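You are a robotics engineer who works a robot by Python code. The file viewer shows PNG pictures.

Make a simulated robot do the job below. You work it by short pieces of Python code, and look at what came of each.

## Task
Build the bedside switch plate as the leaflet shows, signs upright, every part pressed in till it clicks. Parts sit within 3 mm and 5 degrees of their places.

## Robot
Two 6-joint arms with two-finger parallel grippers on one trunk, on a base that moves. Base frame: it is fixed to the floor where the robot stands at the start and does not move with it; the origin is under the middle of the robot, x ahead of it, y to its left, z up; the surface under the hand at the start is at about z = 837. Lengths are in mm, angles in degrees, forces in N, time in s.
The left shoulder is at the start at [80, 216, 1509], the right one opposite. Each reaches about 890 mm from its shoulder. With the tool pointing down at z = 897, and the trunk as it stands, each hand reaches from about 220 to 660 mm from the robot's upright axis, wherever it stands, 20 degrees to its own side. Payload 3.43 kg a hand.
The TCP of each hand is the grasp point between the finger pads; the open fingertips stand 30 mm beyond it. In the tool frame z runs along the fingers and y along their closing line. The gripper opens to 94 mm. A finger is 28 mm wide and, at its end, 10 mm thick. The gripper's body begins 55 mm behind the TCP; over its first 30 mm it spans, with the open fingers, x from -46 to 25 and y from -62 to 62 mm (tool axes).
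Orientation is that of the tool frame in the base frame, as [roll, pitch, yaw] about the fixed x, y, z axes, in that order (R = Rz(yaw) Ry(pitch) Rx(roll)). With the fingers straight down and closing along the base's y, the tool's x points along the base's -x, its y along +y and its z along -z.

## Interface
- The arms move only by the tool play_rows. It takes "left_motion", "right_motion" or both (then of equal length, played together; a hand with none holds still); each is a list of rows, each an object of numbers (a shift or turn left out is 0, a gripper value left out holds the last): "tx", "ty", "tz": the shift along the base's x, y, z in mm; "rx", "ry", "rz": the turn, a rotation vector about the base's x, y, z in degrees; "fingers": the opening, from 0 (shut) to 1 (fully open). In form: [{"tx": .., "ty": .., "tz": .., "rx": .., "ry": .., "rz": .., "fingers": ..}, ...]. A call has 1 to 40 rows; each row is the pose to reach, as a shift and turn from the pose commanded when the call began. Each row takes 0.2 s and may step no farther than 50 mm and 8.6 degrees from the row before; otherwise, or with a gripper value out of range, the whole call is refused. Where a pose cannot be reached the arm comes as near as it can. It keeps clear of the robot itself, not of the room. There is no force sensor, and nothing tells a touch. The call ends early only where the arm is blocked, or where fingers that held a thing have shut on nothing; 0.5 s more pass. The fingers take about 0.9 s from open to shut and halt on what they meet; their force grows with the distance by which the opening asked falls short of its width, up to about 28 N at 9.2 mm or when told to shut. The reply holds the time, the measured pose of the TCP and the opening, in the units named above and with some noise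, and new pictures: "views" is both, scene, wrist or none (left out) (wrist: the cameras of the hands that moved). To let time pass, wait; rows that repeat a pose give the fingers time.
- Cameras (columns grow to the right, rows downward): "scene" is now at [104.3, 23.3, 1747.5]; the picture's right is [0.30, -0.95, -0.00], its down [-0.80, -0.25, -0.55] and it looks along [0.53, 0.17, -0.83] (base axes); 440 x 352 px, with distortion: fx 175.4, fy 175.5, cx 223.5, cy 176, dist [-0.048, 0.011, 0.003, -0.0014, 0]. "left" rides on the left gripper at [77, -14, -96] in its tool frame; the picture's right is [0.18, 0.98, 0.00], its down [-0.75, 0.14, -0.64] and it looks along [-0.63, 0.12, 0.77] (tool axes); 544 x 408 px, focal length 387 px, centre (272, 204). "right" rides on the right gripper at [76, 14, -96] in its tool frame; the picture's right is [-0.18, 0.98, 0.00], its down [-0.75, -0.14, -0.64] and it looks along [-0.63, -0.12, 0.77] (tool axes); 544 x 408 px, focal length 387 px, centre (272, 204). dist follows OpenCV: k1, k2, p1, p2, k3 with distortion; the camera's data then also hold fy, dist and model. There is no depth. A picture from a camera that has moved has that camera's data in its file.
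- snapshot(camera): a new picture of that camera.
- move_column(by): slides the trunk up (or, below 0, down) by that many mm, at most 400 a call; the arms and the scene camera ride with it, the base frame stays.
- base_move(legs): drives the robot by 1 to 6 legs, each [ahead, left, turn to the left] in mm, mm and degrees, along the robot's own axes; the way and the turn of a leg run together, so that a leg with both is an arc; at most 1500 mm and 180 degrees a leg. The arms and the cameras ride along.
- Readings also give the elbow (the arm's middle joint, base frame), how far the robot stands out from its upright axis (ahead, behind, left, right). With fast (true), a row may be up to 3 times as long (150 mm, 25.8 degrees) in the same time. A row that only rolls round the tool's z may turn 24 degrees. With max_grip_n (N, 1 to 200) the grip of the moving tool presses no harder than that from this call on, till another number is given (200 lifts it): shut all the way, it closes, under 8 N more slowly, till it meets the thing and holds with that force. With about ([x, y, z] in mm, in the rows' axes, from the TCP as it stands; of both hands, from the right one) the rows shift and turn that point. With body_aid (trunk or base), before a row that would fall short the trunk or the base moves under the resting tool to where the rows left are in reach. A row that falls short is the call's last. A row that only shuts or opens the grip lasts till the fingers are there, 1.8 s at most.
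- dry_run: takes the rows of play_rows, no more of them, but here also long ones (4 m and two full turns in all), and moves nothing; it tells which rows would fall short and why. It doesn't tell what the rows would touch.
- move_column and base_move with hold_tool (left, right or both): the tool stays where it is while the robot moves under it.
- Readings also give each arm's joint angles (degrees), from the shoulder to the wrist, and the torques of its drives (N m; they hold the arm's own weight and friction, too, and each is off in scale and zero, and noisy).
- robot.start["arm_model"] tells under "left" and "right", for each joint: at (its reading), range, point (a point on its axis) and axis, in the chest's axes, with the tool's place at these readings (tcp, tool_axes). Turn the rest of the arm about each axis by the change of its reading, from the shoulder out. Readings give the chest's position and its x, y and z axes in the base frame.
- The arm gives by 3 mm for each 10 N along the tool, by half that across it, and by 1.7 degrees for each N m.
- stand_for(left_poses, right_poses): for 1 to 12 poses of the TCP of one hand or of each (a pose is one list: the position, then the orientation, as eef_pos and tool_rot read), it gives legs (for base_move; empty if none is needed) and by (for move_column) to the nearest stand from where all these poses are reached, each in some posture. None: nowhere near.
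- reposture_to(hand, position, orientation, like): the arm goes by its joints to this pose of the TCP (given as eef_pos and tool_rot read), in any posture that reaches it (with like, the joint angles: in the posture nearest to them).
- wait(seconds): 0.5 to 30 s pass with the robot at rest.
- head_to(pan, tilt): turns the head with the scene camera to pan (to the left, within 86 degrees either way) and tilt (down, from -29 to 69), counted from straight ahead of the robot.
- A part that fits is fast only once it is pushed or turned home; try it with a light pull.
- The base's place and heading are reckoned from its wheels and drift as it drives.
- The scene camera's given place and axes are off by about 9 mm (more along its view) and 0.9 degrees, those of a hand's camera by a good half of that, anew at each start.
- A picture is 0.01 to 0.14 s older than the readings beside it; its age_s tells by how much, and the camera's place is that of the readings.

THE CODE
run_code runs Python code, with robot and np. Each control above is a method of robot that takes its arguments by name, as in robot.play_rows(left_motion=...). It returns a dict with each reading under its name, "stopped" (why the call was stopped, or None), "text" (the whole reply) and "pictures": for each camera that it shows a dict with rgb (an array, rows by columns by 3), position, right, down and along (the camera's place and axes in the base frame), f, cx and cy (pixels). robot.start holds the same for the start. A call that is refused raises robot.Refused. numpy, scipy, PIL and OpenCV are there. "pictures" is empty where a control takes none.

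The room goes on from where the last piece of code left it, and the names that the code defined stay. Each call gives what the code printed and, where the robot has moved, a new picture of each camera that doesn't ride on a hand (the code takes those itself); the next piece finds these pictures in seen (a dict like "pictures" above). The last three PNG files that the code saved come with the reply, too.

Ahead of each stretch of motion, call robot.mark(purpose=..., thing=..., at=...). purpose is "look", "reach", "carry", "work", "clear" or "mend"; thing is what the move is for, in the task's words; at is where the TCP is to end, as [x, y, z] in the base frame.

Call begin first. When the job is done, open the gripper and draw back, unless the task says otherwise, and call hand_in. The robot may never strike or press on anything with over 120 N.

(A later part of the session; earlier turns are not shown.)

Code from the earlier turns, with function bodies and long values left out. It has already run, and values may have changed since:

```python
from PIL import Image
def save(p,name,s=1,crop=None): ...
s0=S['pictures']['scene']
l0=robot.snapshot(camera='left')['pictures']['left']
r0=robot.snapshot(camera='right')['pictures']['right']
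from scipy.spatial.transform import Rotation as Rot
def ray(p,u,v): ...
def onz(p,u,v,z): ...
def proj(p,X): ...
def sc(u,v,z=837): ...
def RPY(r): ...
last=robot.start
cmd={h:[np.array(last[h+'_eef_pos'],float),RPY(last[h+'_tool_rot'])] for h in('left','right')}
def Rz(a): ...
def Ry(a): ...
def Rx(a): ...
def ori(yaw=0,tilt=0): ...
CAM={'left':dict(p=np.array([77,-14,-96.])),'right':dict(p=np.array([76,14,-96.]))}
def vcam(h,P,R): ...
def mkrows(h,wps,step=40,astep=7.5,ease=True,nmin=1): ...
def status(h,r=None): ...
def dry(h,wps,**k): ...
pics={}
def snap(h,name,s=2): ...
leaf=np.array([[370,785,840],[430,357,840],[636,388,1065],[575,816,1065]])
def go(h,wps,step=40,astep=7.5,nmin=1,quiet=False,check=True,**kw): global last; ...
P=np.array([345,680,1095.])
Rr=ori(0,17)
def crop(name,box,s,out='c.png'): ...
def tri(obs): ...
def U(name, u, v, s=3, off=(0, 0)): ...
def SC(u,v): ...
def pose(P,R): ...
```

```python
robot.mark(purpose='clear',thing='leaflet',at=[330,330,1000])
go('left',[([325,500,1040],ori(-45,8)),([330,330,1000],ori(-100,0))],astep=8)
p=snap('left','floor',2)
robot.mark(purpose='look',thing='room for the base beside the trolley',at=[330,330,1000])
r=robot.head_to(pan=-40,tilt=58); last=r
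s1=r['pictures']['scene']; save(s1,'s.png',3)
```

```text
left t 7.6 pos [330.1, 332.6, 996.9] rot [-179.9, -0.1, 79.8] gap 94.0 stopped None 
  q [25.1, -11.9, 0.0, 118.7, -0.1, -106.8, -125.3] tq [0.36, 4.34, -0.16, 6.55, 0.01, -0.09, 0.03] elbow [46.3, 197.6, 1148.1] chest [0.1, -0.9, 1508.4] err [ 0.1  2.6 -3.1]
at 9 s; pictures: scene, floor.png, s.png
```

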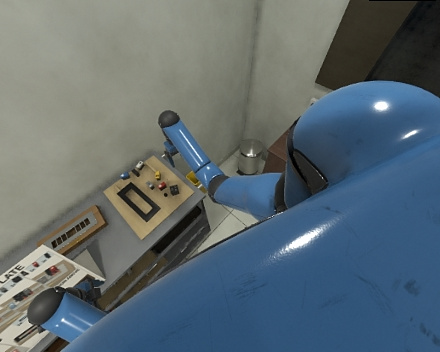

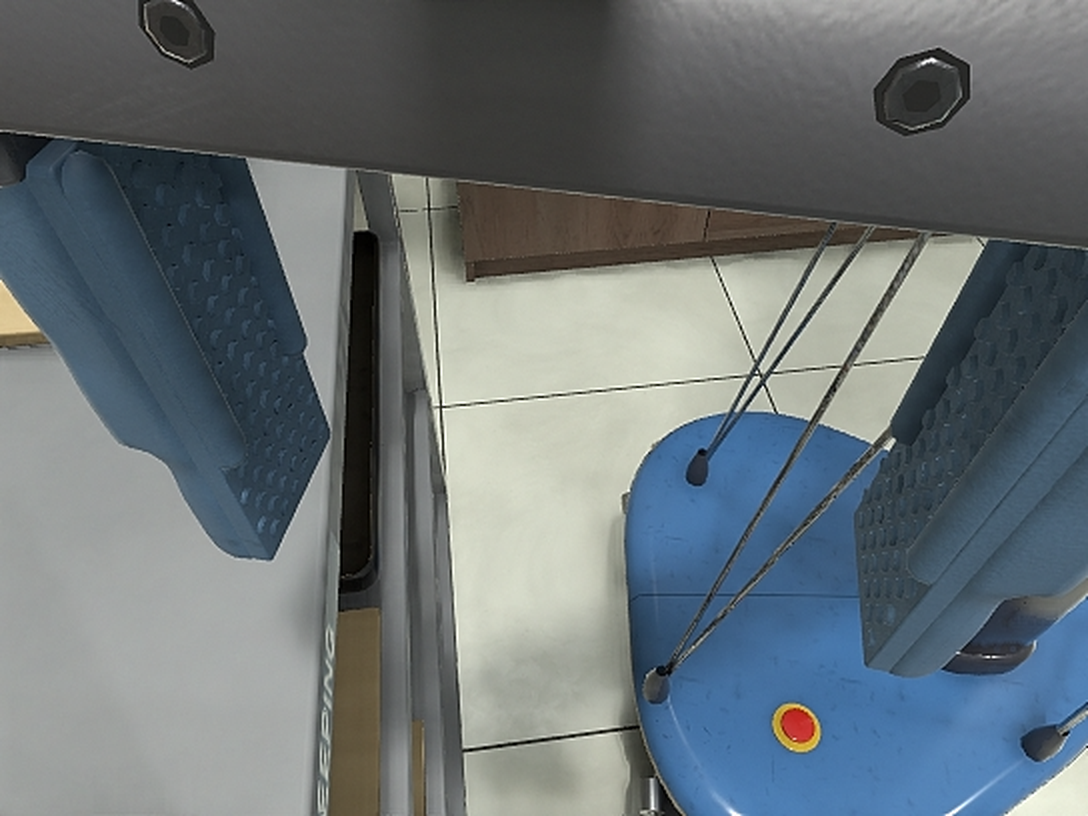

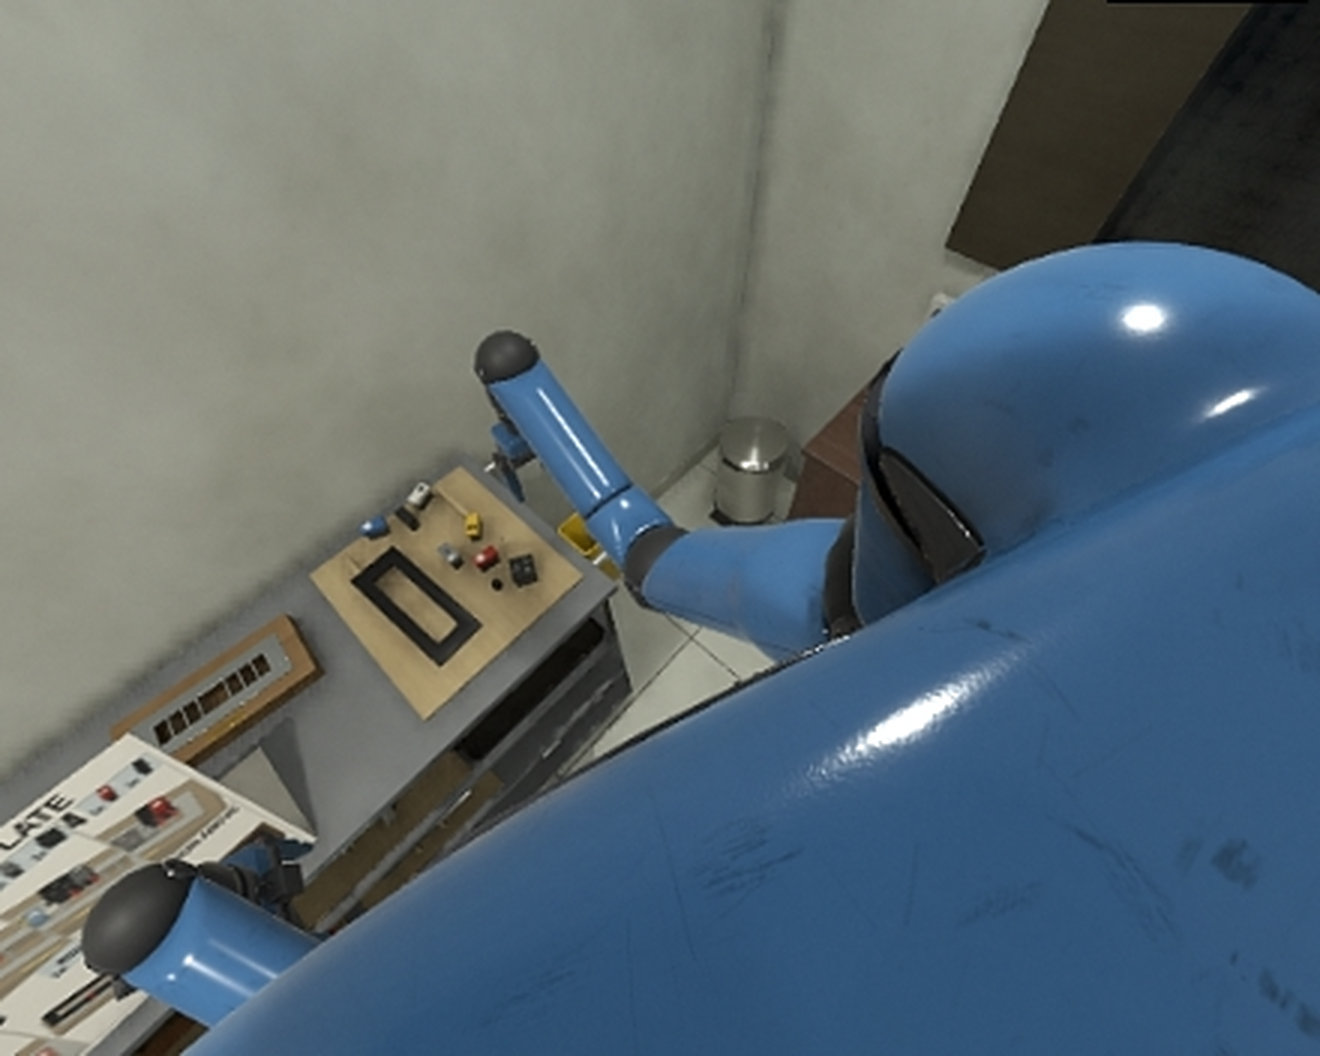

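```python
F=lambda u,v:U('floor',u,v,2)
out=[(683,815),(655,775),(638,720),(630,640),(628,597),(625,540),(632,485),(655,445),(700,418),(750,411),(820,422),(880,448),(1005,812),(1088,752)]
for z in (150,200,250,300):
    print(z,[onz(*F(*o),z)[:2].round().tolist() for o in out])
    print('  anchors',[onz(*F(*o),z)[:2].round().tolist() for o in [(655,697),(696,480),(1038,750),(628,597),(858,598)]])
print('casters',[onz(*F(*o),z)[:2].round().tolist() for o in [(638,780),(622,495)] for z in (50,100)])
print('cabinet',onz(*F(467,283),0),onz(*F(960,235),0))
print('table edge',onz(*F(340,500),837),onz(*F(330,810),837),onz(*F(357,175),837),onz(*F(310,810),837),onz(*F(348,175),837))
print('low shelf',[onz(*F(*o),z)[:2].round().tolist() for o in [(467,810),(445,490)] for z in (100,150,200)])
for z in (600,700,800): print('cab top',onz(s1,805/3,450/3,z))
print('leaf TR',[onz(s1,130/3,735/3,z) for z in (1090,1115,1140)],[sc(470,148,z) for z in (1090,1115,1140)])
# leaflet plane
a=np.array([421.46,351.01,858.53]);b=np.array([487.16,370.64,974.7]);c=np.array([461.51,569.99,970.39]);d=np.array([412.04,613.65,898.67])
Pn=np.array([a,b,c,d]);cn=Pn.mean(0);n=np.linalg.svd(Pn-cn)[2][2];print(n)
def onpl(p,u,v,c,n):
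    d=ray(p,u,v);return p['position']+d*((c-p['position'])@n)/(d@n)
print(onpl(*U('leafB',400,260),cn,n),onpl(*U('leafB',1343,345),cn,n),onpl(*SC(470,148),cn,n))
```

```text
150 [[177.0, 208.0], [204.0, 167.0], [219.0, 106.0], [222.0, 7.0], [221.0, -52.0], [220.0, -138.0], [204.0, -230.0], [164.0, -303.0], [88.0, -357.0], [7.0, -372.0], [-99.0, -350.0], [-179.0, -300.0], [-180.0, 203.0], [-300.0, 140.0]]
  anchors [[197.0, 79.0], [109.0, -239.0], [-243.0, 138.0], [221.0, -52.0], [-82.0, -52.0]]
200 [[185.0, 219.0], [211.0, 180.0], [225.0, 123.0], [228.0, 29.0], [227.0, -27.0], [226.0, -108.0], [211.0, -196.0], [173.0, -265.0], [101.0, -316.0], [25.0, -330.0], [-76.0, -310.0], [-152.0, -262.0], [-153.0, 214.0], [-267.0, 154.0]]
  anchors [[204.0, 97.0], [121.0, -205.0], [-213.0, 152.0], [227.0, -27.0], [-60.0, -28.0]]
250 [[193.0, 230.0], [218.0, 193.0], [231.0, 139.0], [234.0, 50.0], [233.0, -3.0], [231.0, -79.0], [217.0, -162.0], [181.0, -228.0], [114.0, -276.0], [42.0, -289.0], [-53.0, -269.0], [-125.0, -224.0], [-126.0, 225.0], [-233.0, 168.0]]
  anchors [[211.0, 114.0], [132.0, -170.0], [-182.0, 167.0], [233.0, -3.0], [-39.0, -3.0]]
300 [[201.0, 241.0], [224.0, 206.0], [237.0, 155.0], [240.0, 72.0], [238.0, 22.0], [237.0, -50.0], [224.0, -128.0], [190.0, -190.0], [127.0, -235.0], [59.0, -247.0], [-30.0, -229.0], [-98.0, -187.0], [-99.0, 236.0], [-200.0, 183.0]]
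  anchors [[218.0, 132.0], [144.0, -136.0], [-152.0, 181.0], [238.0, 22.0], [-17.0, 21.0]]
casters [[213.0, 148.0], [218.0, 160.0], [208.0, -278.0], [214.0, -245.0]]
cabinet [ 499.65 -845.52    0.  ] [ -604.87 -1016.71     0.  ]
table edge [411.57 244.41 837.  ] [395.3  355.23 837.  ] [440.43  22.29 837.  ] [401.33 355.26 837.  ] [445.63  22.33 837.  ]
low shelf [[420.0, 194.0], [416.0, 205.0], [411.0, 216.0], [485.0, -252.0], [477.0, -219.0], [469.0, -186.0]]
cab top [ 592.92 -972.2   600.  ]
cab top [ 548.89 -891.59  700.  ]
cab top [ 504.85 -810.97  800.  ]
leaf TR [array([ 599.7 ,  381.25, 1090.  ]), array([ 580.21,  364.86, 1115.  ]), array([ 560.71,  348.47, 1140.  ])] [array([ 609.64,  389.82, 1090.  ]), array([ 590.43,  375.89, 1115.  ]), array([ 571.21,  361.95, 1140.  ])]
[-0.85 -0.1   0.51]
[ 536.92  630.98 1111.19] [ 567.06  372.51 1108.48] [ 579.74  368.13 1128.91]
at 9 s; pictures: none, as the robot has not moved
```

```python
print('slots',onz(s1,162/3,731/3,867),onz(s1,262/3,662/3,867),[onz(*U('leafA',u,v),867) for u,v in[(944,329),(892,325),(838,321),(781,316),(672,309)]])
robot.mark(purpose='reach',thing='switch modules',at=[588,-100,1000])
r=robot.base_move(legs=[[141.4,-5.3,-50]]); last=r
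print(r['text'])
for h in cmd: cmd[h]=[np.array(r[h+'_eef_pos'],float),RPY(r[h+'_tool_rot'])]
r=robot.head_to(pan=45,tilt=56); last=r
s2=r['pictures']['scene']; save(s2,'s.png',3)
```

```text
slots [746.03 484.1  867.  ] [756.58 316.18 867.  ] [array([740.24, 309.69, 867.  ]), array([738.71, 332.82, 867.  ]), array([736.99, 356.98, 867.  ]), array([735.79, 382.79, 867.  ]), array([731.38, 432.16, 867.  ])]
time: 12.1
left_eef_pos: [588.0, -97.5, 997.1]
left_tool_rot: [180.0, 0.1, 30.3]
left_finger_gap: 94.0
left_joint angles: [25.3, -11.9, 0.0, 118.7, 0.0, -106.8, -125.3]
left_joint torques: [0.1, 3.86, -0.1, 6.5, 0.05, 0.07, -0.01]
left_elbow: [297.0, 33.4, 1144.8]
right_eef_pos: [346.1, -657.4, 1102.6]
right_tool_rot: [-179.9, 0.0, 130.4]
right_finger_gap: 94.2
right_joint angles: [-0.2, 30.4, 0.0, 83.2, 0.0, -113.6, 0.2]
right_joint torques: [0.57, 14.93, 0.99, 5.74, -0.06, 0.14, 0.27]
right_elbow: [145.8, -427.1, 1215.1]
trunk travel left (down, up): [-840.0, 0.0]
robot x, y, heading: [116.5, -61.5, -49.8]
stands out: [647.0, 362.0, 438.0, 371.0]
chest position: [120.3, -61.9, 1508.9]
chest axes: [[0.6478, -0.7618, 0.0005], [0.7618, 0.6478, -0.0007], [0.0002, 0.0008, 1.0]]
head pan, tilt: [-40.0, 57.9]
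at 14 s; pictures: scene, s.png
```

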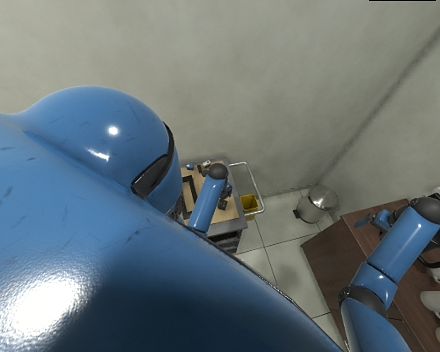

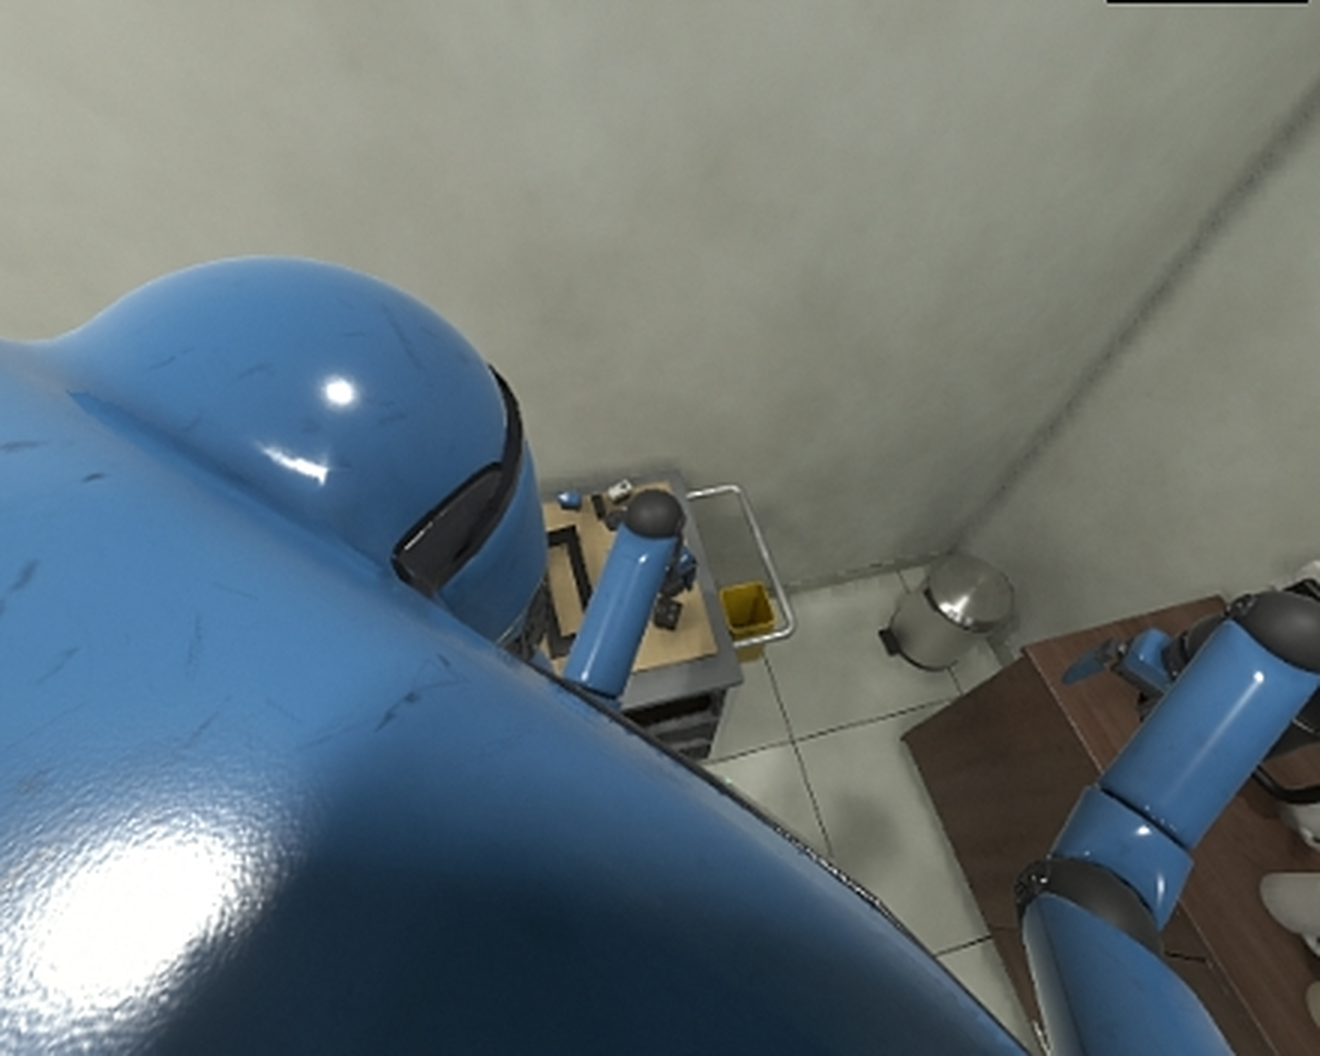

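```python
robot.mark(purpose='reach',thing='yellow switch module',at=[640,-50,1025])
go('left',[([640,-50,1025],ori(-8,0))],astep=8.2)
p=snap('left','pA',3)
```

```text
left t 18.0 pos [639.8, -49.0, 1026.5] rot [-179.9, -0.1, 172.2] gap 94.0 stopped None 
  q [37.4, -5.2, 0.0, 117.6, 0.1, -112.5, 4.5] tq [-0.01, 5.58, -0.1, 6.39, -0.03, -0.01, 0.03] elbow [336.3, 17.1, 1141.8] chest [119.3, -62.2, 1508.8] err [-0.2  1.   1.5]
at 18 s; pictures: scene, pA.png
```

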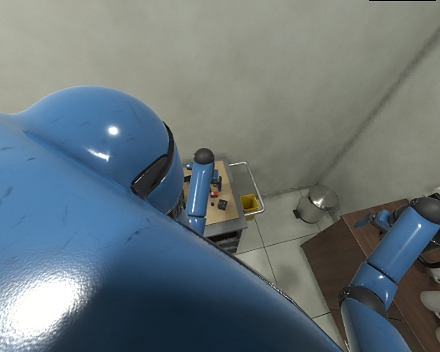

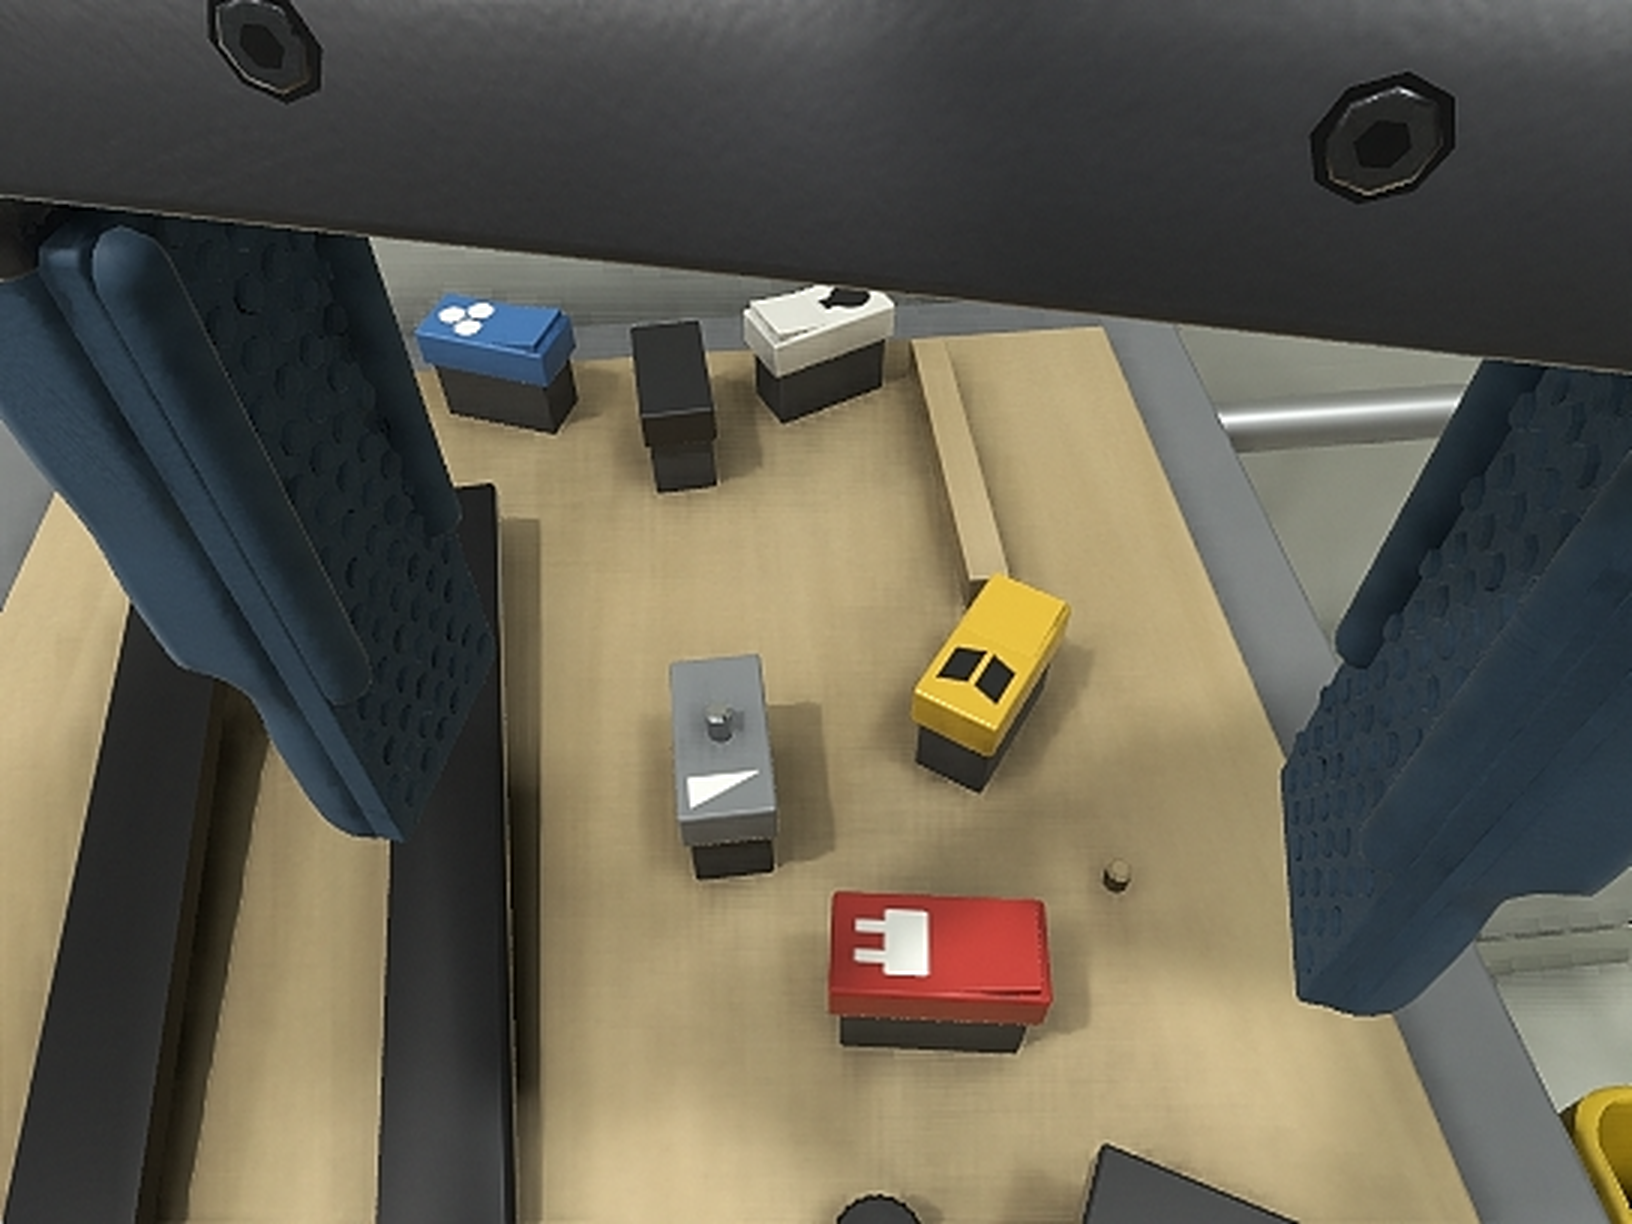

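```python
A=lambda u,v:U('pA',u,v,3)
for z in (875,880,885):
  print(z)
  for n,c in dict(grey=[(669,660),(759,654),(776,810),(680,818)],black=[(630,326),(700,320),(714,406),(641,415)],red=[(833,892),(1048,899),(1053,1003),(829,987)],yel=[(991,573),(1072,603),(995,729),(912,693)],blue=[(446,294),(572,316),(547,357),(416,333)],white=[(744,313),(860,282),(895,303),(778,344)]).items():
    X=np.array([onz(*A(*k),z) for k in c]); e=np.roll(X,-1,0)-X
    print(' ',n,X.mean(0),np.linalg.norm(e,axis=1),np.degrees(np.arctan2(e[:,1],e[:,0])))
for z in (840,845,850): print(z,onz(*A(695,880),z),onz(*A(774,872),z),onz(*A(841,1046),z),onz(*A(1019,1053),z))
crop('pA',(210,170,380,360),7)
```

```text
875
  grey [727.2  -20.16 875.  ] [24.16 48.22 23.26 48.5 ] [ -82.25 -170.42   98.35   10.63]
  black [873.9   11.73 875.  ] [24.46 46.72 23.76 47.84] [ -78.93 -167.89  103.73   12.96]
  red [672.85 -75.17 875.  ] [49.49 24.42 48.65 22.54] [-89.12 178.1   88.71   0.11]
  yel [758.38 -91.15 875.  ] [24.29 49.5  23.55 48.93] [-114.6   151.6    64.14  -27.58]
  blue [893.03  76.15 875.  ] [48.78 23.65 49.17 23.54] [-102.58  169.69   77.31  -11.26]
  white [907.31 -36.93 875.  ] [45.49 17.63 47.53 21.55] [ -62.77 -133.47  122.7    37.94]
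880
  grey [723.86 -20.81 880.  ] [23.67 47.25 22.79 47.52] [ -82.25 -170.42   98.35   10.63]
  black [867.6   10.43 880.  ] [23.97 45.78 23.28 46.87] [ -78.93 -167.89  103.73   12.96]
  red [670.61 -74.71 880.  ] [48.49 23.92 47.67 22.09] [-89.12 178.1   88.71   0.11]
  yel [754.41 -90.37 880.  ] [23.8  48.5  23.08 47.94] [-114.6   151.6    64.14  -27.58]
  blue [886.34  73.55 880.  ] [47.79 23.17 48.18 23.06] [-102.58  169.69   77.31  -11.26]
  white [900.34 -37.25 880.  ] [44.57 17.28 46.57 21.11] [ -62.77 -133.47  122.7    37.94]
885
  grey [720.52 -21.46 885.  ] [23.18 46.28 22.32 46.54] [ -82.25 -170.42   98.35   10.63]
  black [861.3    9.13 885.  ] [23.47 44.83 22.8  45.91] [ -78.93 -167.89  103.73   12.96]
  red [668.37 -74.25 885.  ] [47.49 23.43 46.68 21.63] [-89.12 178.1   88.71   0.11]
  yel [750.44 -89.59 885.  ] [23.31 47.5  22.6  46.95] [-114.6   151.6    64.14  -27.58]
  blue [879.66  70.95 885.  ] [46.81 22.69 47.19 22.59] [-102.58  169.69   77.31  -11.26]
  white [893.36 -37.56 885.  ] [43.65 16.92 45.61 20.68] [ -62.77 -133.47  122.7    37.94]
840 [703.08 -13.6  840.  ] [706.47 -34.39 840.  ] [661.3  -53.92 840.  ] [661.79 -96.75 840.  ]
845 [700.58 -14.29 845.  ] [703.91 -34.71 845.  ] [659.54 -53.89 845.  ] [660.02 -95.97 845.  ]
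850 [698.08 -14.98 850.  ] [701.35 -35.03 850.  ] [657.78 -53.87 850.  ] [658.26 -95.19 850.  ]
at 18 s; pictures: c.png
```

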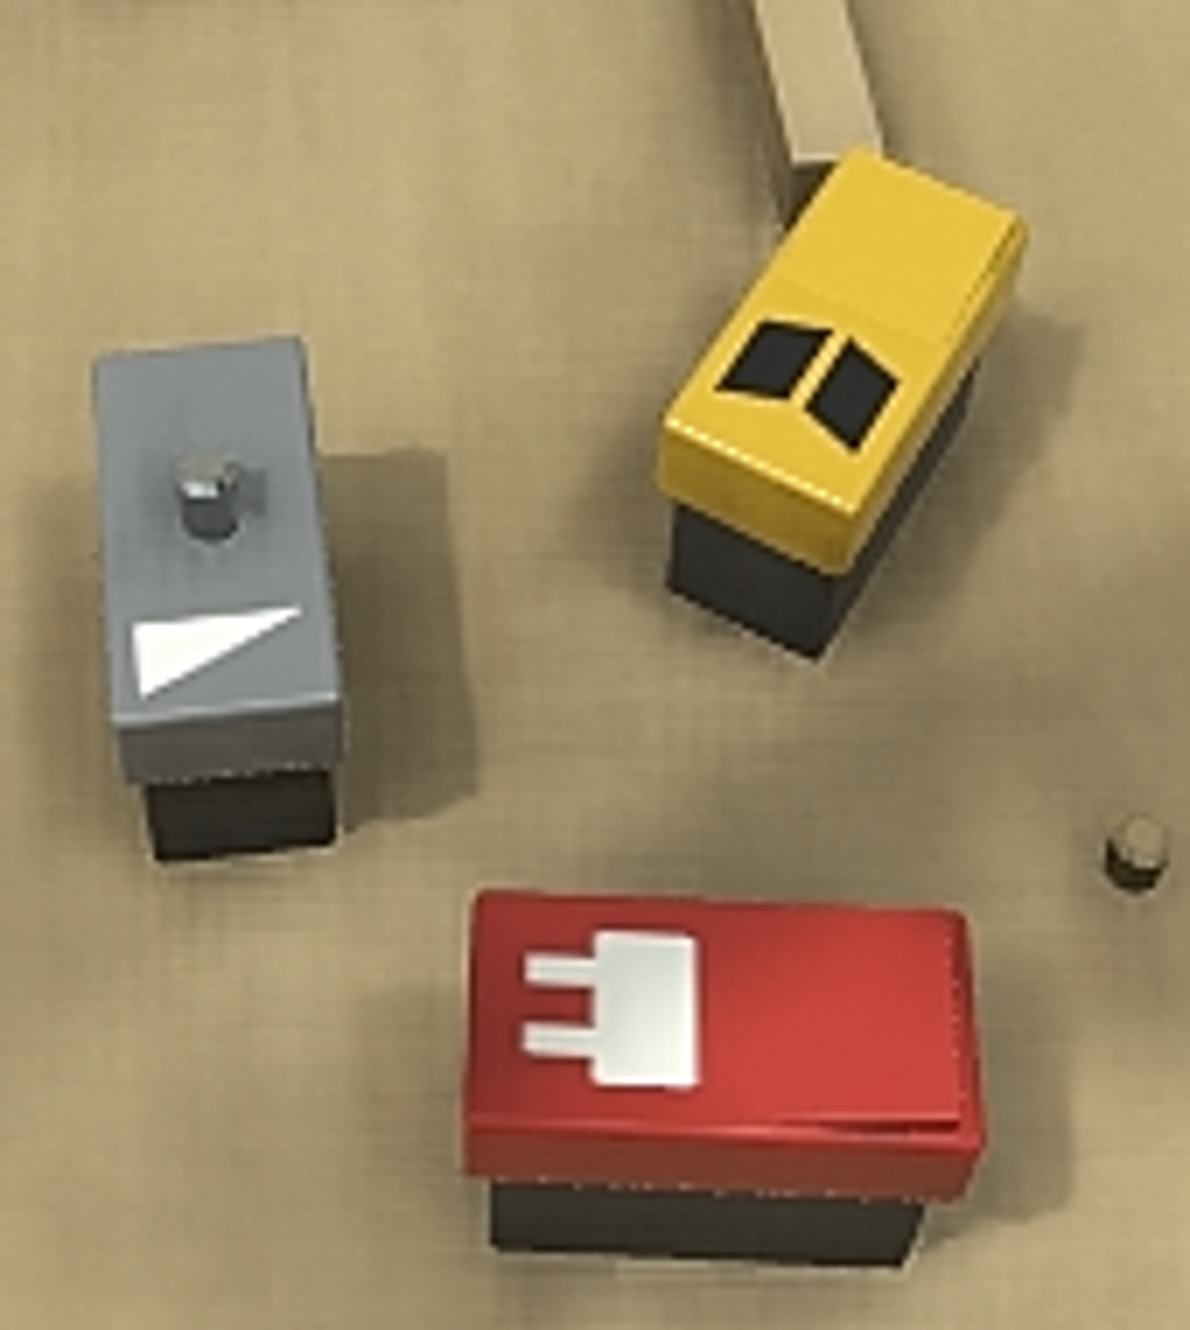

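```python
def snap(h,name,s=3,n=4):
    ps=[robot.snapshot(camera=h)['pictures'][h] for i in range(n)]
    p=dict(ps[0]); p['rgb']=np.mean([np.asarray(q['rgb'],float) for q in ps],0)
    p['spread']=np.std([q['position'] for q in ps],0)
    for k in('position','right','down','along'): p[k]=np.mean([q[k] for q in ps],0)
    pics[name]=p; p['cmd']=(cmd[h][0].copy(),cmd[h][1]); p['hand']=h; p['gap']=last[h+'_finger_gap']; p['q']=last[h+'_joint angles']
    p['meas']=(np.array(last[h+'_eef_pos']),RPY(last[h+'_tool_rot']))
    im=Image.fromarray(np.asarray(p['rgb']).round().astype('uint8')).rotate(180)
    im.resize((im.width*s,im.height*s),Image.LANCZOS).save(name+'.png')
    return p
robot.mark(purpose='reach',thing='yellow switch module',at=[757,-91,1045])
go('left',[([700,-40,1030],ori(-60,0))],astep=8.2)
p=snap('left','pB',3); print(p['spread'],p['age_s'])
go('left',[([757,-91,1045],ori(-118,0),68/94)],astep=8.2)
p=snap('left','pC',3)
for n in('pA','pB','pC'):
    p=pics[n]
    if 'meas' in p: P,R=p['meas']; print(R.inv().apply(p['position']-P),[R.inv().apply(p[k]).round(4).tolist() for k in('right','down','along')])
```

```text
left t 19.9 pos [698.9, -40.3, 1030.8] rot [-179.8, 0.1, 119.9] gap 94.0 stopped None 
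  q [40.9, 3.6, 0.0, 108.7, 0.2, -112.4, -51.3] tq [-0.51, 8.38, 0.01, 6.18, -0.1, 0.04, 0.06] elbow [391.9, 7.3, 1150.5] chest [119.1, -62.2, 1508.8] err [-1.1 -0.3  0.8]
[0. 0. 0.] 0.046
left t 22.0 pos [756.3, -91.6, 1046.2] rot [-179.7, -0.2, 62.1] gap 68.2 stopped None 
  q [35.1, 14.5, 0.0, 97.5, -0.2, -112.2, -103.4] tq [-0.22, 12.09, -0.11, 5.88, 0.01, 0.06, 0.06] elbow [456.1, -12.9, 1167.7] chest [119.5, -62.4, 1508.8] err [-0.7 -0.6  1.2]
[ 79.32 -14.38 -95.59] [[0.1839, 0.9829, 0.0011], [-0.7549, 0.142, -0.6404], [-0.6296, 0.117, 0.7681]]
[ 77.51 -13.75 -96.06] [[0.1842, 0.9829, -0.0012], [-0.7543, 0.1407, -0.6412], [-0.6301, 0.119, 0.7674]]
at 22 s; pictures: scene, pB.png, pC.png
```

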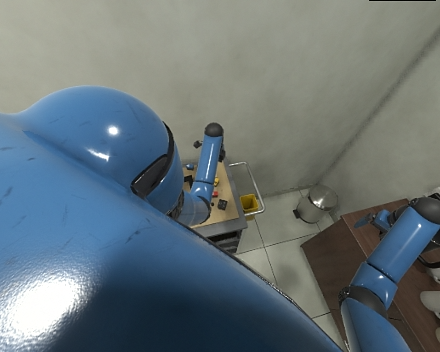

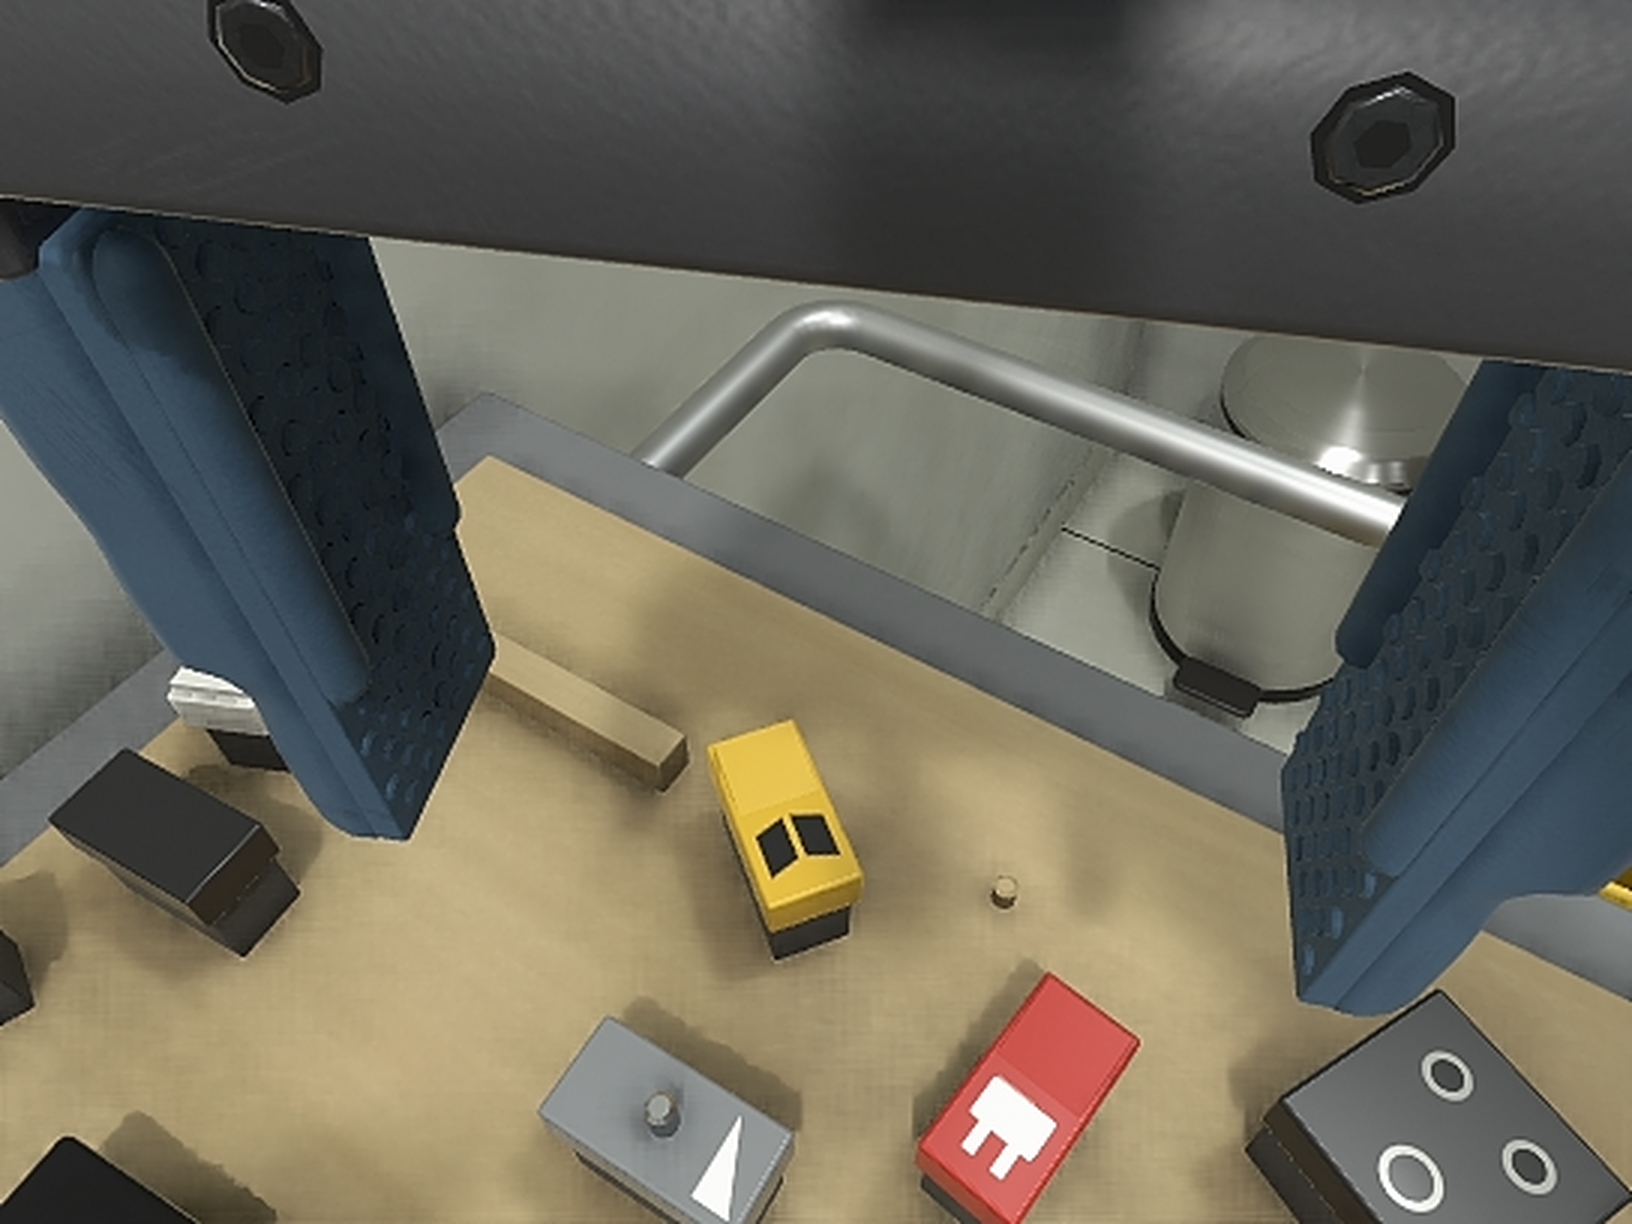

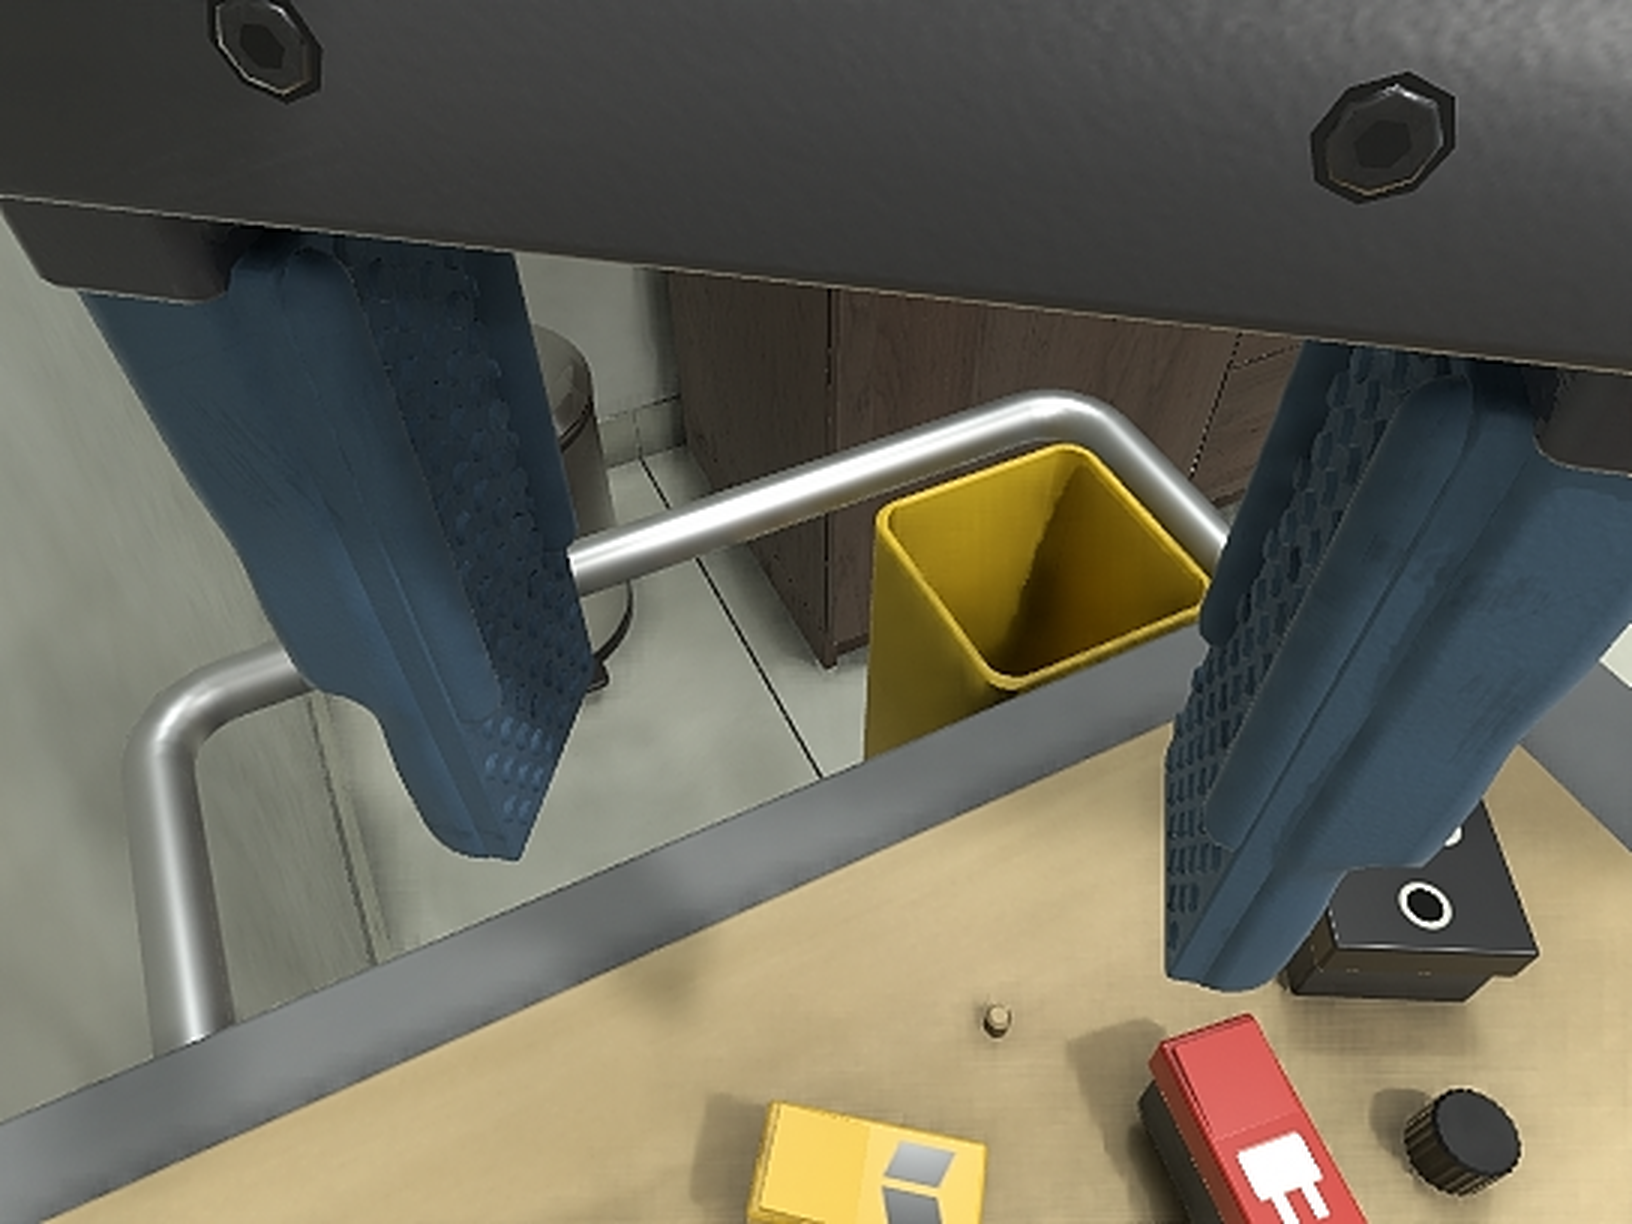

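```python
from scipy.optimize import least_squares
old=pics['pC']; p=snap('left','pC2',1); print(old['position'],p['position'],old['along']*100,p['along']*100,np.abs(old['rgb']-p['rgb']).mean())
print(robot.snapshot(camera='left')['text'])
tc=dict(position=np.array([77,-14,-96.]),right=CAM['left']['right'],down=CAM['left']['down'],along=CAM['left']['along'],f=387.1,cx=272,cy=204)
for (u,v,y) in [(408,838,47),(519,859,34.1),(1298,998,-47),(1168,974,-34.1),(495,652,47),(593,668,34.1),(1283,770,-47),(1165,752,-34.1)]:
    print(onpl(tc,544-u/3,408-v/3,np.array([0,y,0.]),np.array([0,1,0.])))
for L in ([(408,838,47),(519,859,34.1),(1298,998,-47),(1168,974,-34.1)],[(495,652,47),(593,668,34.1),(1283,770,-47),(1165,752,-34.1)]):
    print(tri([(dict(tc,position=tc['position']-[0,y,0]),544-u/3,408-v/3) for u,v,y in L]))
print('peg',tri([U('pA',1119,869),U('pB',1005,886),U('pC',998,1016)]))
print('tri tip',tri([U('pA',760,770),U('pB',741,1114)]))
print('plug',tri([U('pA',929,910),U('pB',1000,1074),U('pC',1236,1152)]))
print('plug',tri([U('pA',930,976),U('pB',1057,1126),U('pC',1302,1131)]))
print('yelfoot',tri([U('pA',916,762),U('pB',778,960)]),tri([U('pA',981,793),U('pB',849,935)]))
print('board',tri([U('pA',1102,326),U('pB',490,456)]))
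```

```text
[ 780.7  -17.2 1142.6] [ 780.7  -17.2 1142.6] [-19.2  -60.83 -77.02] [-19.2  -60.83 -77.02] 1.371260452710496
taken
[18.05 47.   28.99]
[16.72 34.1  32.29]
[ 32.33 -47.    -0.27]
[ 36.56 -34.1   -9.57]
[-11.13  47.    29.26]
[-13.03  34.1   32.22]
[ 10.11 -47.    -1.27]
[ 15.67 -34.1   -9.15]
(array([24.16, -5.98, 16.67]), [[0.5, -0.8], [-0.2, -0.3], [-0.4, 0.7], [0.4, 0.4]])
(array([-2.24, -6.03, 16.48]), [[0.4, 0.3], [-0.5, 0.5], [0.4, -0.4], [-0.3, -0.5]])
peg (array([ 701.84, -115.29,  851.9 ]), [[10.0, -4.1], [3.8, 2.5], [2.1, 11.1]])
tri tip (array([707.32, -28.15, 883.59]), [[5.5, -4.0], [-0.9, 8.7]])
plug (array([673.46, -64.22, 882.83]), [[11.9, -4.6], [5.6, 3.9], [4.0, 14.2]])
plug (array([658.46, -63.66, 883.29]), [[13.2, -4.4], [4.7, 4.3], [4.9, 13.7]])
yelfoot (array([733.77, -67.98, 848.4 ]), [[4.6, -3.7], [-0.7, 6.7]]) (array([724.77, -85.22, 847.99]), [[5.1, -4.1], [-0.6, 7.1]])
board (array([ 938.46, -142.07,  844.84]), [[2.7, -3.2], [-0.3, 4.3]])
at 22 s; pictures: pC2.png
```

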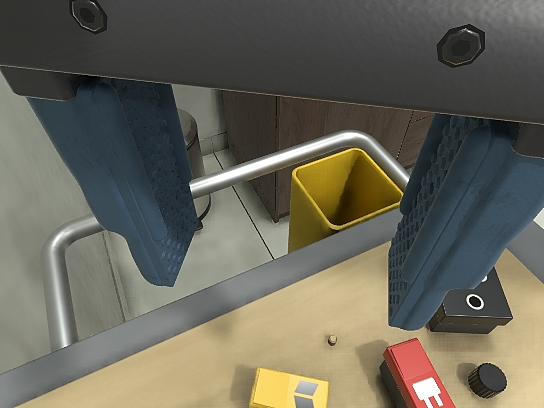

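```python
# nominal mount, from the exact tool-frame numbers
Rn=np.array([[0.1835,0.983,0.0],[-0.7540,0.1408,-0.6416],[-0.6307,0.1177,0.7670]]).T
u_,_,v_=np.linalg.svd(Rn); Rn=u_@v_; pn=np.array([77,-14,-96.])
def toolpose(p):
    Rc=np.array([p['right'],p['down'],p['along']]).T; u_,_,v_=np.linalg.svd(Rc); Rc=u_@v_
    Rt=Rc@Rn.T; return np.array(p['position'])-Rt@pn,Rt
for n in('pA','pB','pC'):
    P,Rt=toolpose(pics[n]); print(n,P,Rot.from_matrix(Rt).as_euler('xyz',degrees=True),pics[n]['cmd'][0])
cal=np.array([-11,6,13.4,0,0,0,387.1,0.])
def projT(Xt,c):   # tool coords -> upright picture pixels
    Rc=Rn@Rot.from_rotvec(np.radians(c[3:6])).as_matrix()
    Y=(np.atleast_2d(Xt)-pn-c[:3])@Rc
    x=Y[:,:2]/Y[:,2:]; x=x*(1+c[7]*(x**2).sum(1,keepdims=True))
    return np.array([272,204])-c[6]*x
def projW(name,X,c=None,tp=None):
    P,Rt=tp or toolpose(pics[name]); return projT((np.atleast_2d(X)-P)@Rt,cal if c is None else c)
def rayT(u,v,c=None):
    c=cal if c is None else c
    x=(np.array([272,204])-[u,v])/c[6]; x0=x.copy()
    for i in range(5): x=x0/(1+c[7]*(x@x))
    return pn+c[:3],Rn@Rot.from_rotvec(np.radians(c[3:6])).as_matrix()@np.r_[x,1]
def W(name,u,v,z,s=3):
    P,Rt=toolpose(pics[name]); o,d=rayT(u/s,v/s); o=P+Rt@o; d=Rt@d; return o+d*(z-o[2])/d[2]
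tracks=[dict(pA=(1119,869),pB=(1005,886),pC=(998,1016)),dict(pA=(760,770),pB=(741,1114)),dict(pA=(929,910),pB=(1000,1074),pC=(1236,1152)),dict(pA=(930,976),pB=(1057,1126),pC=(1302,1131)),dict(pA=(916,762),pB=(778,960)),dict(pA=(981,793),pB=(849,935)),dict(pA=(1102,326),pB=(490,456)),
 dict(pA=(657,492),pB=(243,957)),dict(pA=(717,486),pB=(300,892)),dict(pA=(630,326),pB=(49,819)),dict(pA=(700,320),pB=(125,748)),dict(pB=(1411,1178),pC=(1425,905)),dict(pB=(1247,1150),pC=(1293,994)),dict(pA=(687,777),pB=(692,1196)),dict(pA=(969,580),pB=(659,766)),dict(pA=(956,647),pB=(755,839),pC=(898,1141)),dict(pA=(936,678),pB=(772,878),pC=(955,1149)),dict(pA=(1105,1144),pB=(1281,1101)),dict(pA=(720,714),pB=(659,1107))]
fing=[(408,838,47,1),(519,859,34.1,1),(1298,998,-47,1),(1168,974,-34.1,1),(495,652,47,-1),(593,668,34.1,-1),(1283,770,-47,-1),(1165,752,-34.1,-1)]
def BA(free_f=False,usef=1):
    X0=np.array([W(list(t)[0],*list(t.values())[0],865) for t in tracks])
    def res(x):
        c=x[:8];X=x[11:].reshape(-1,3);r=[]
        for t,Xi in zip(tracks,X):
            for n,uv in t.items(): r+=list(projW(n,Xi,c)[0]-np.array(uv)/3)
        for u,v,y,sx in fing: r+=list(usef*(projT([sx*x[8],y+np.sign(y)*x[10],x[9]],c)[0]-np.array([u,v])/3))
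        r+=[(c[6]-387.1)/(50 if free_f else .01),c[7]/(1 if free_f else 1e-4),(x[8]-14)/2,(x[9]-30)/1,x[10]/1]
        return np.array(r)
    s=least_squares(res,np.r_[cal,14,30,0,X0.ravel()]); print(s.x[:11].round(3).tolist(),'rms',np.sqrt((s.fun**2).mean())); return s
s=BA(); print(s.x[11:].reshape(-1,3)); print(s.fun)
s2_=BA(True); print(s2_.x[11:].reshape(-1,3)); print(s2_.fun)
```

```text
pA [ 640.03  -49.07 1026.38] [-179.92   -0.08  172.29] [ 640.  -50. 1025.]
pB [ 697.26  -38.41 1030.26] [-179.72    0.02  119.93] [ 700.  -40. 1030.]
pC [ 756.93  -91.27 1046.22] [-179.76   -0.24   62.14] [ 757.  -91. 1045.]
[-11.772, 3.364, 5.733, 1.731, 1.007, 0.642, 387.1, 0.0, 13.714, 30.191, 2.1] rms 2.823364075723821
[[ 708.41 -114.57  839.45]
 [ 712.72  -24.28  876.48]
 [ 679.52  -63.62  874.07]
 [ 664.63  -63.14  874.52]
 [ 739.79  -63.26  837.35]
 [ 730.87  -80.55  836.54]
 [ 946.26 -137.36  827.27]
 [ 849.82   24.9   827.84]
 [ 854.98    4.6   826.35]
 [ 894.4    35.3   863.83]
 [ 901.61   12.18  861.18]
 [ 604.94 -100.87  867.69]
 [ 628.37  -99.86  828.37]
 [ 709.52   -7.14  877.36]
 [ 796.38  -79.04  849.35]
 [ 749.36  -76.87  879.21]
 [ 739.12  -71.66  880.27]
 [ 632.54  -96.76  877.49]
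 [ 724.66  -13.94  881.77]]
[-2.    1.77 -1.78 -1.29  0.13 -2.21 -1.67  1.26  0.09 -1.63 -2.63  2.52 -3.19 -1.58  0.49 -3.23 -3.61  2.44 -2.21 -1.96  0.01 -3.12 -1.26  1.07
  0.08 -1.44 -1.72  1.49  0.11 -2.07  0.12 -0.15 -0.01  0.19 -0.59  0.49  0.03 -0.56 -0.44  0.38  0.02 -0.44 -0.11  0.1   0.01 -0.1  -0.17  0.17
  0.01 -0.18 -2.01  1.52  0.24 -3.05 -1.95  1.36  0.19 -2.62 -1.94  1.37  0.1  -1.75 -0.52  0.51  0.03 -0.66  5.95  0.77  8.04 -7.29  2.03 12.71
  6.1   0.52  8.46 -7.05  1.99 13.09 -2.78  2.17  0.19 -3.45 -1.66  1.25  0.09 -1.57  0.93  1.62 -0.61  0.66 -0.89 -1.49  0.18 -0.69 -0.03  0.36
 -0.88 -0.33 -0.81 -0.74  1.36 -0.16  0.    0.01 -0.14  0.19  2.1 ]
[-7.318, 4.799, -1.252, 2.079, 0.181, 0.477, 405.463, 0.041, 13.853, 30.206, 2.389] rms 2.815485852025024
[[ 707.34 -114.52  842.89]
 [ 712.28  -26.27  877.13]
 [ 679.35  -64.77  875.67]
 [ 664.78  -64.3   876.1 ]
 [ 737.9   -64.88  840.42]
 [ 729.09  -81.58  839.99]
 [ 928.81 -134.79  835.19]
 [ 843.79   18.57  830.66]
 [ 848.36   -0.85  829.64]
 [ 886.07   28.16  865.22]
 [ 892.41    6.11  863.14]
 [ 606.79 -101.48  869.68]
 [ 629.84 -100.42  832.23]
 [ 709.34   -9.44  877.65]
 [ 792.42  -80.26  852.26]
 [ 747.8   -77.86  880.38]
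 [ 737.8   -72.72  881.46]
 [ 633.4   -97.03  879.24]
 [ 724.2   -16.14  881.91]]
[-2.12  1.98 -1.94 -1.5   0.2  -2.29 -1.92  1.47  0.09 -1.89 -2.63  2.69 -3.05 -1.89  0.59 -2.93 -3.47  2.58 -2.03 -2.28  0.16 -2.66 -1.46  1.24
  0.08 -1.67 -1.91  1.67  0.12 -2.3   0.09 -0.11 -0.01  0.14 -0.45  0.37  0.02 -0.42 -0.35  0.31  0.02 -0.36  0.28 -0.25 -0.01  0.27  0.12 -0.12
 -0.01  0.13 -1.73  1.32  0.22 -2.62 -1.73  1.22  0.18 -2.31 -2.2   1.59  0.09 -2.   -0.65  0.63  0.04 -0.82  5.75  0.93  7.85 -7.5   2.08 12.52
  5.88  0.67  8.33 -7.28  2.   12.93 -2.68  2.1   0.21 -3.31 -1.91  1.46  0.09 -1.83  1.08  1.94 -0.1   0.78 -1.1  -1.53  0.41 -0.87 -0.49  0.01
 -1.06 -0.63 -0.96 -0.53  1.47 -0.05  0.37  0.04 -0.07  0.21  2.39]
at 22 s; pictures: none, as the robot has not moved
```

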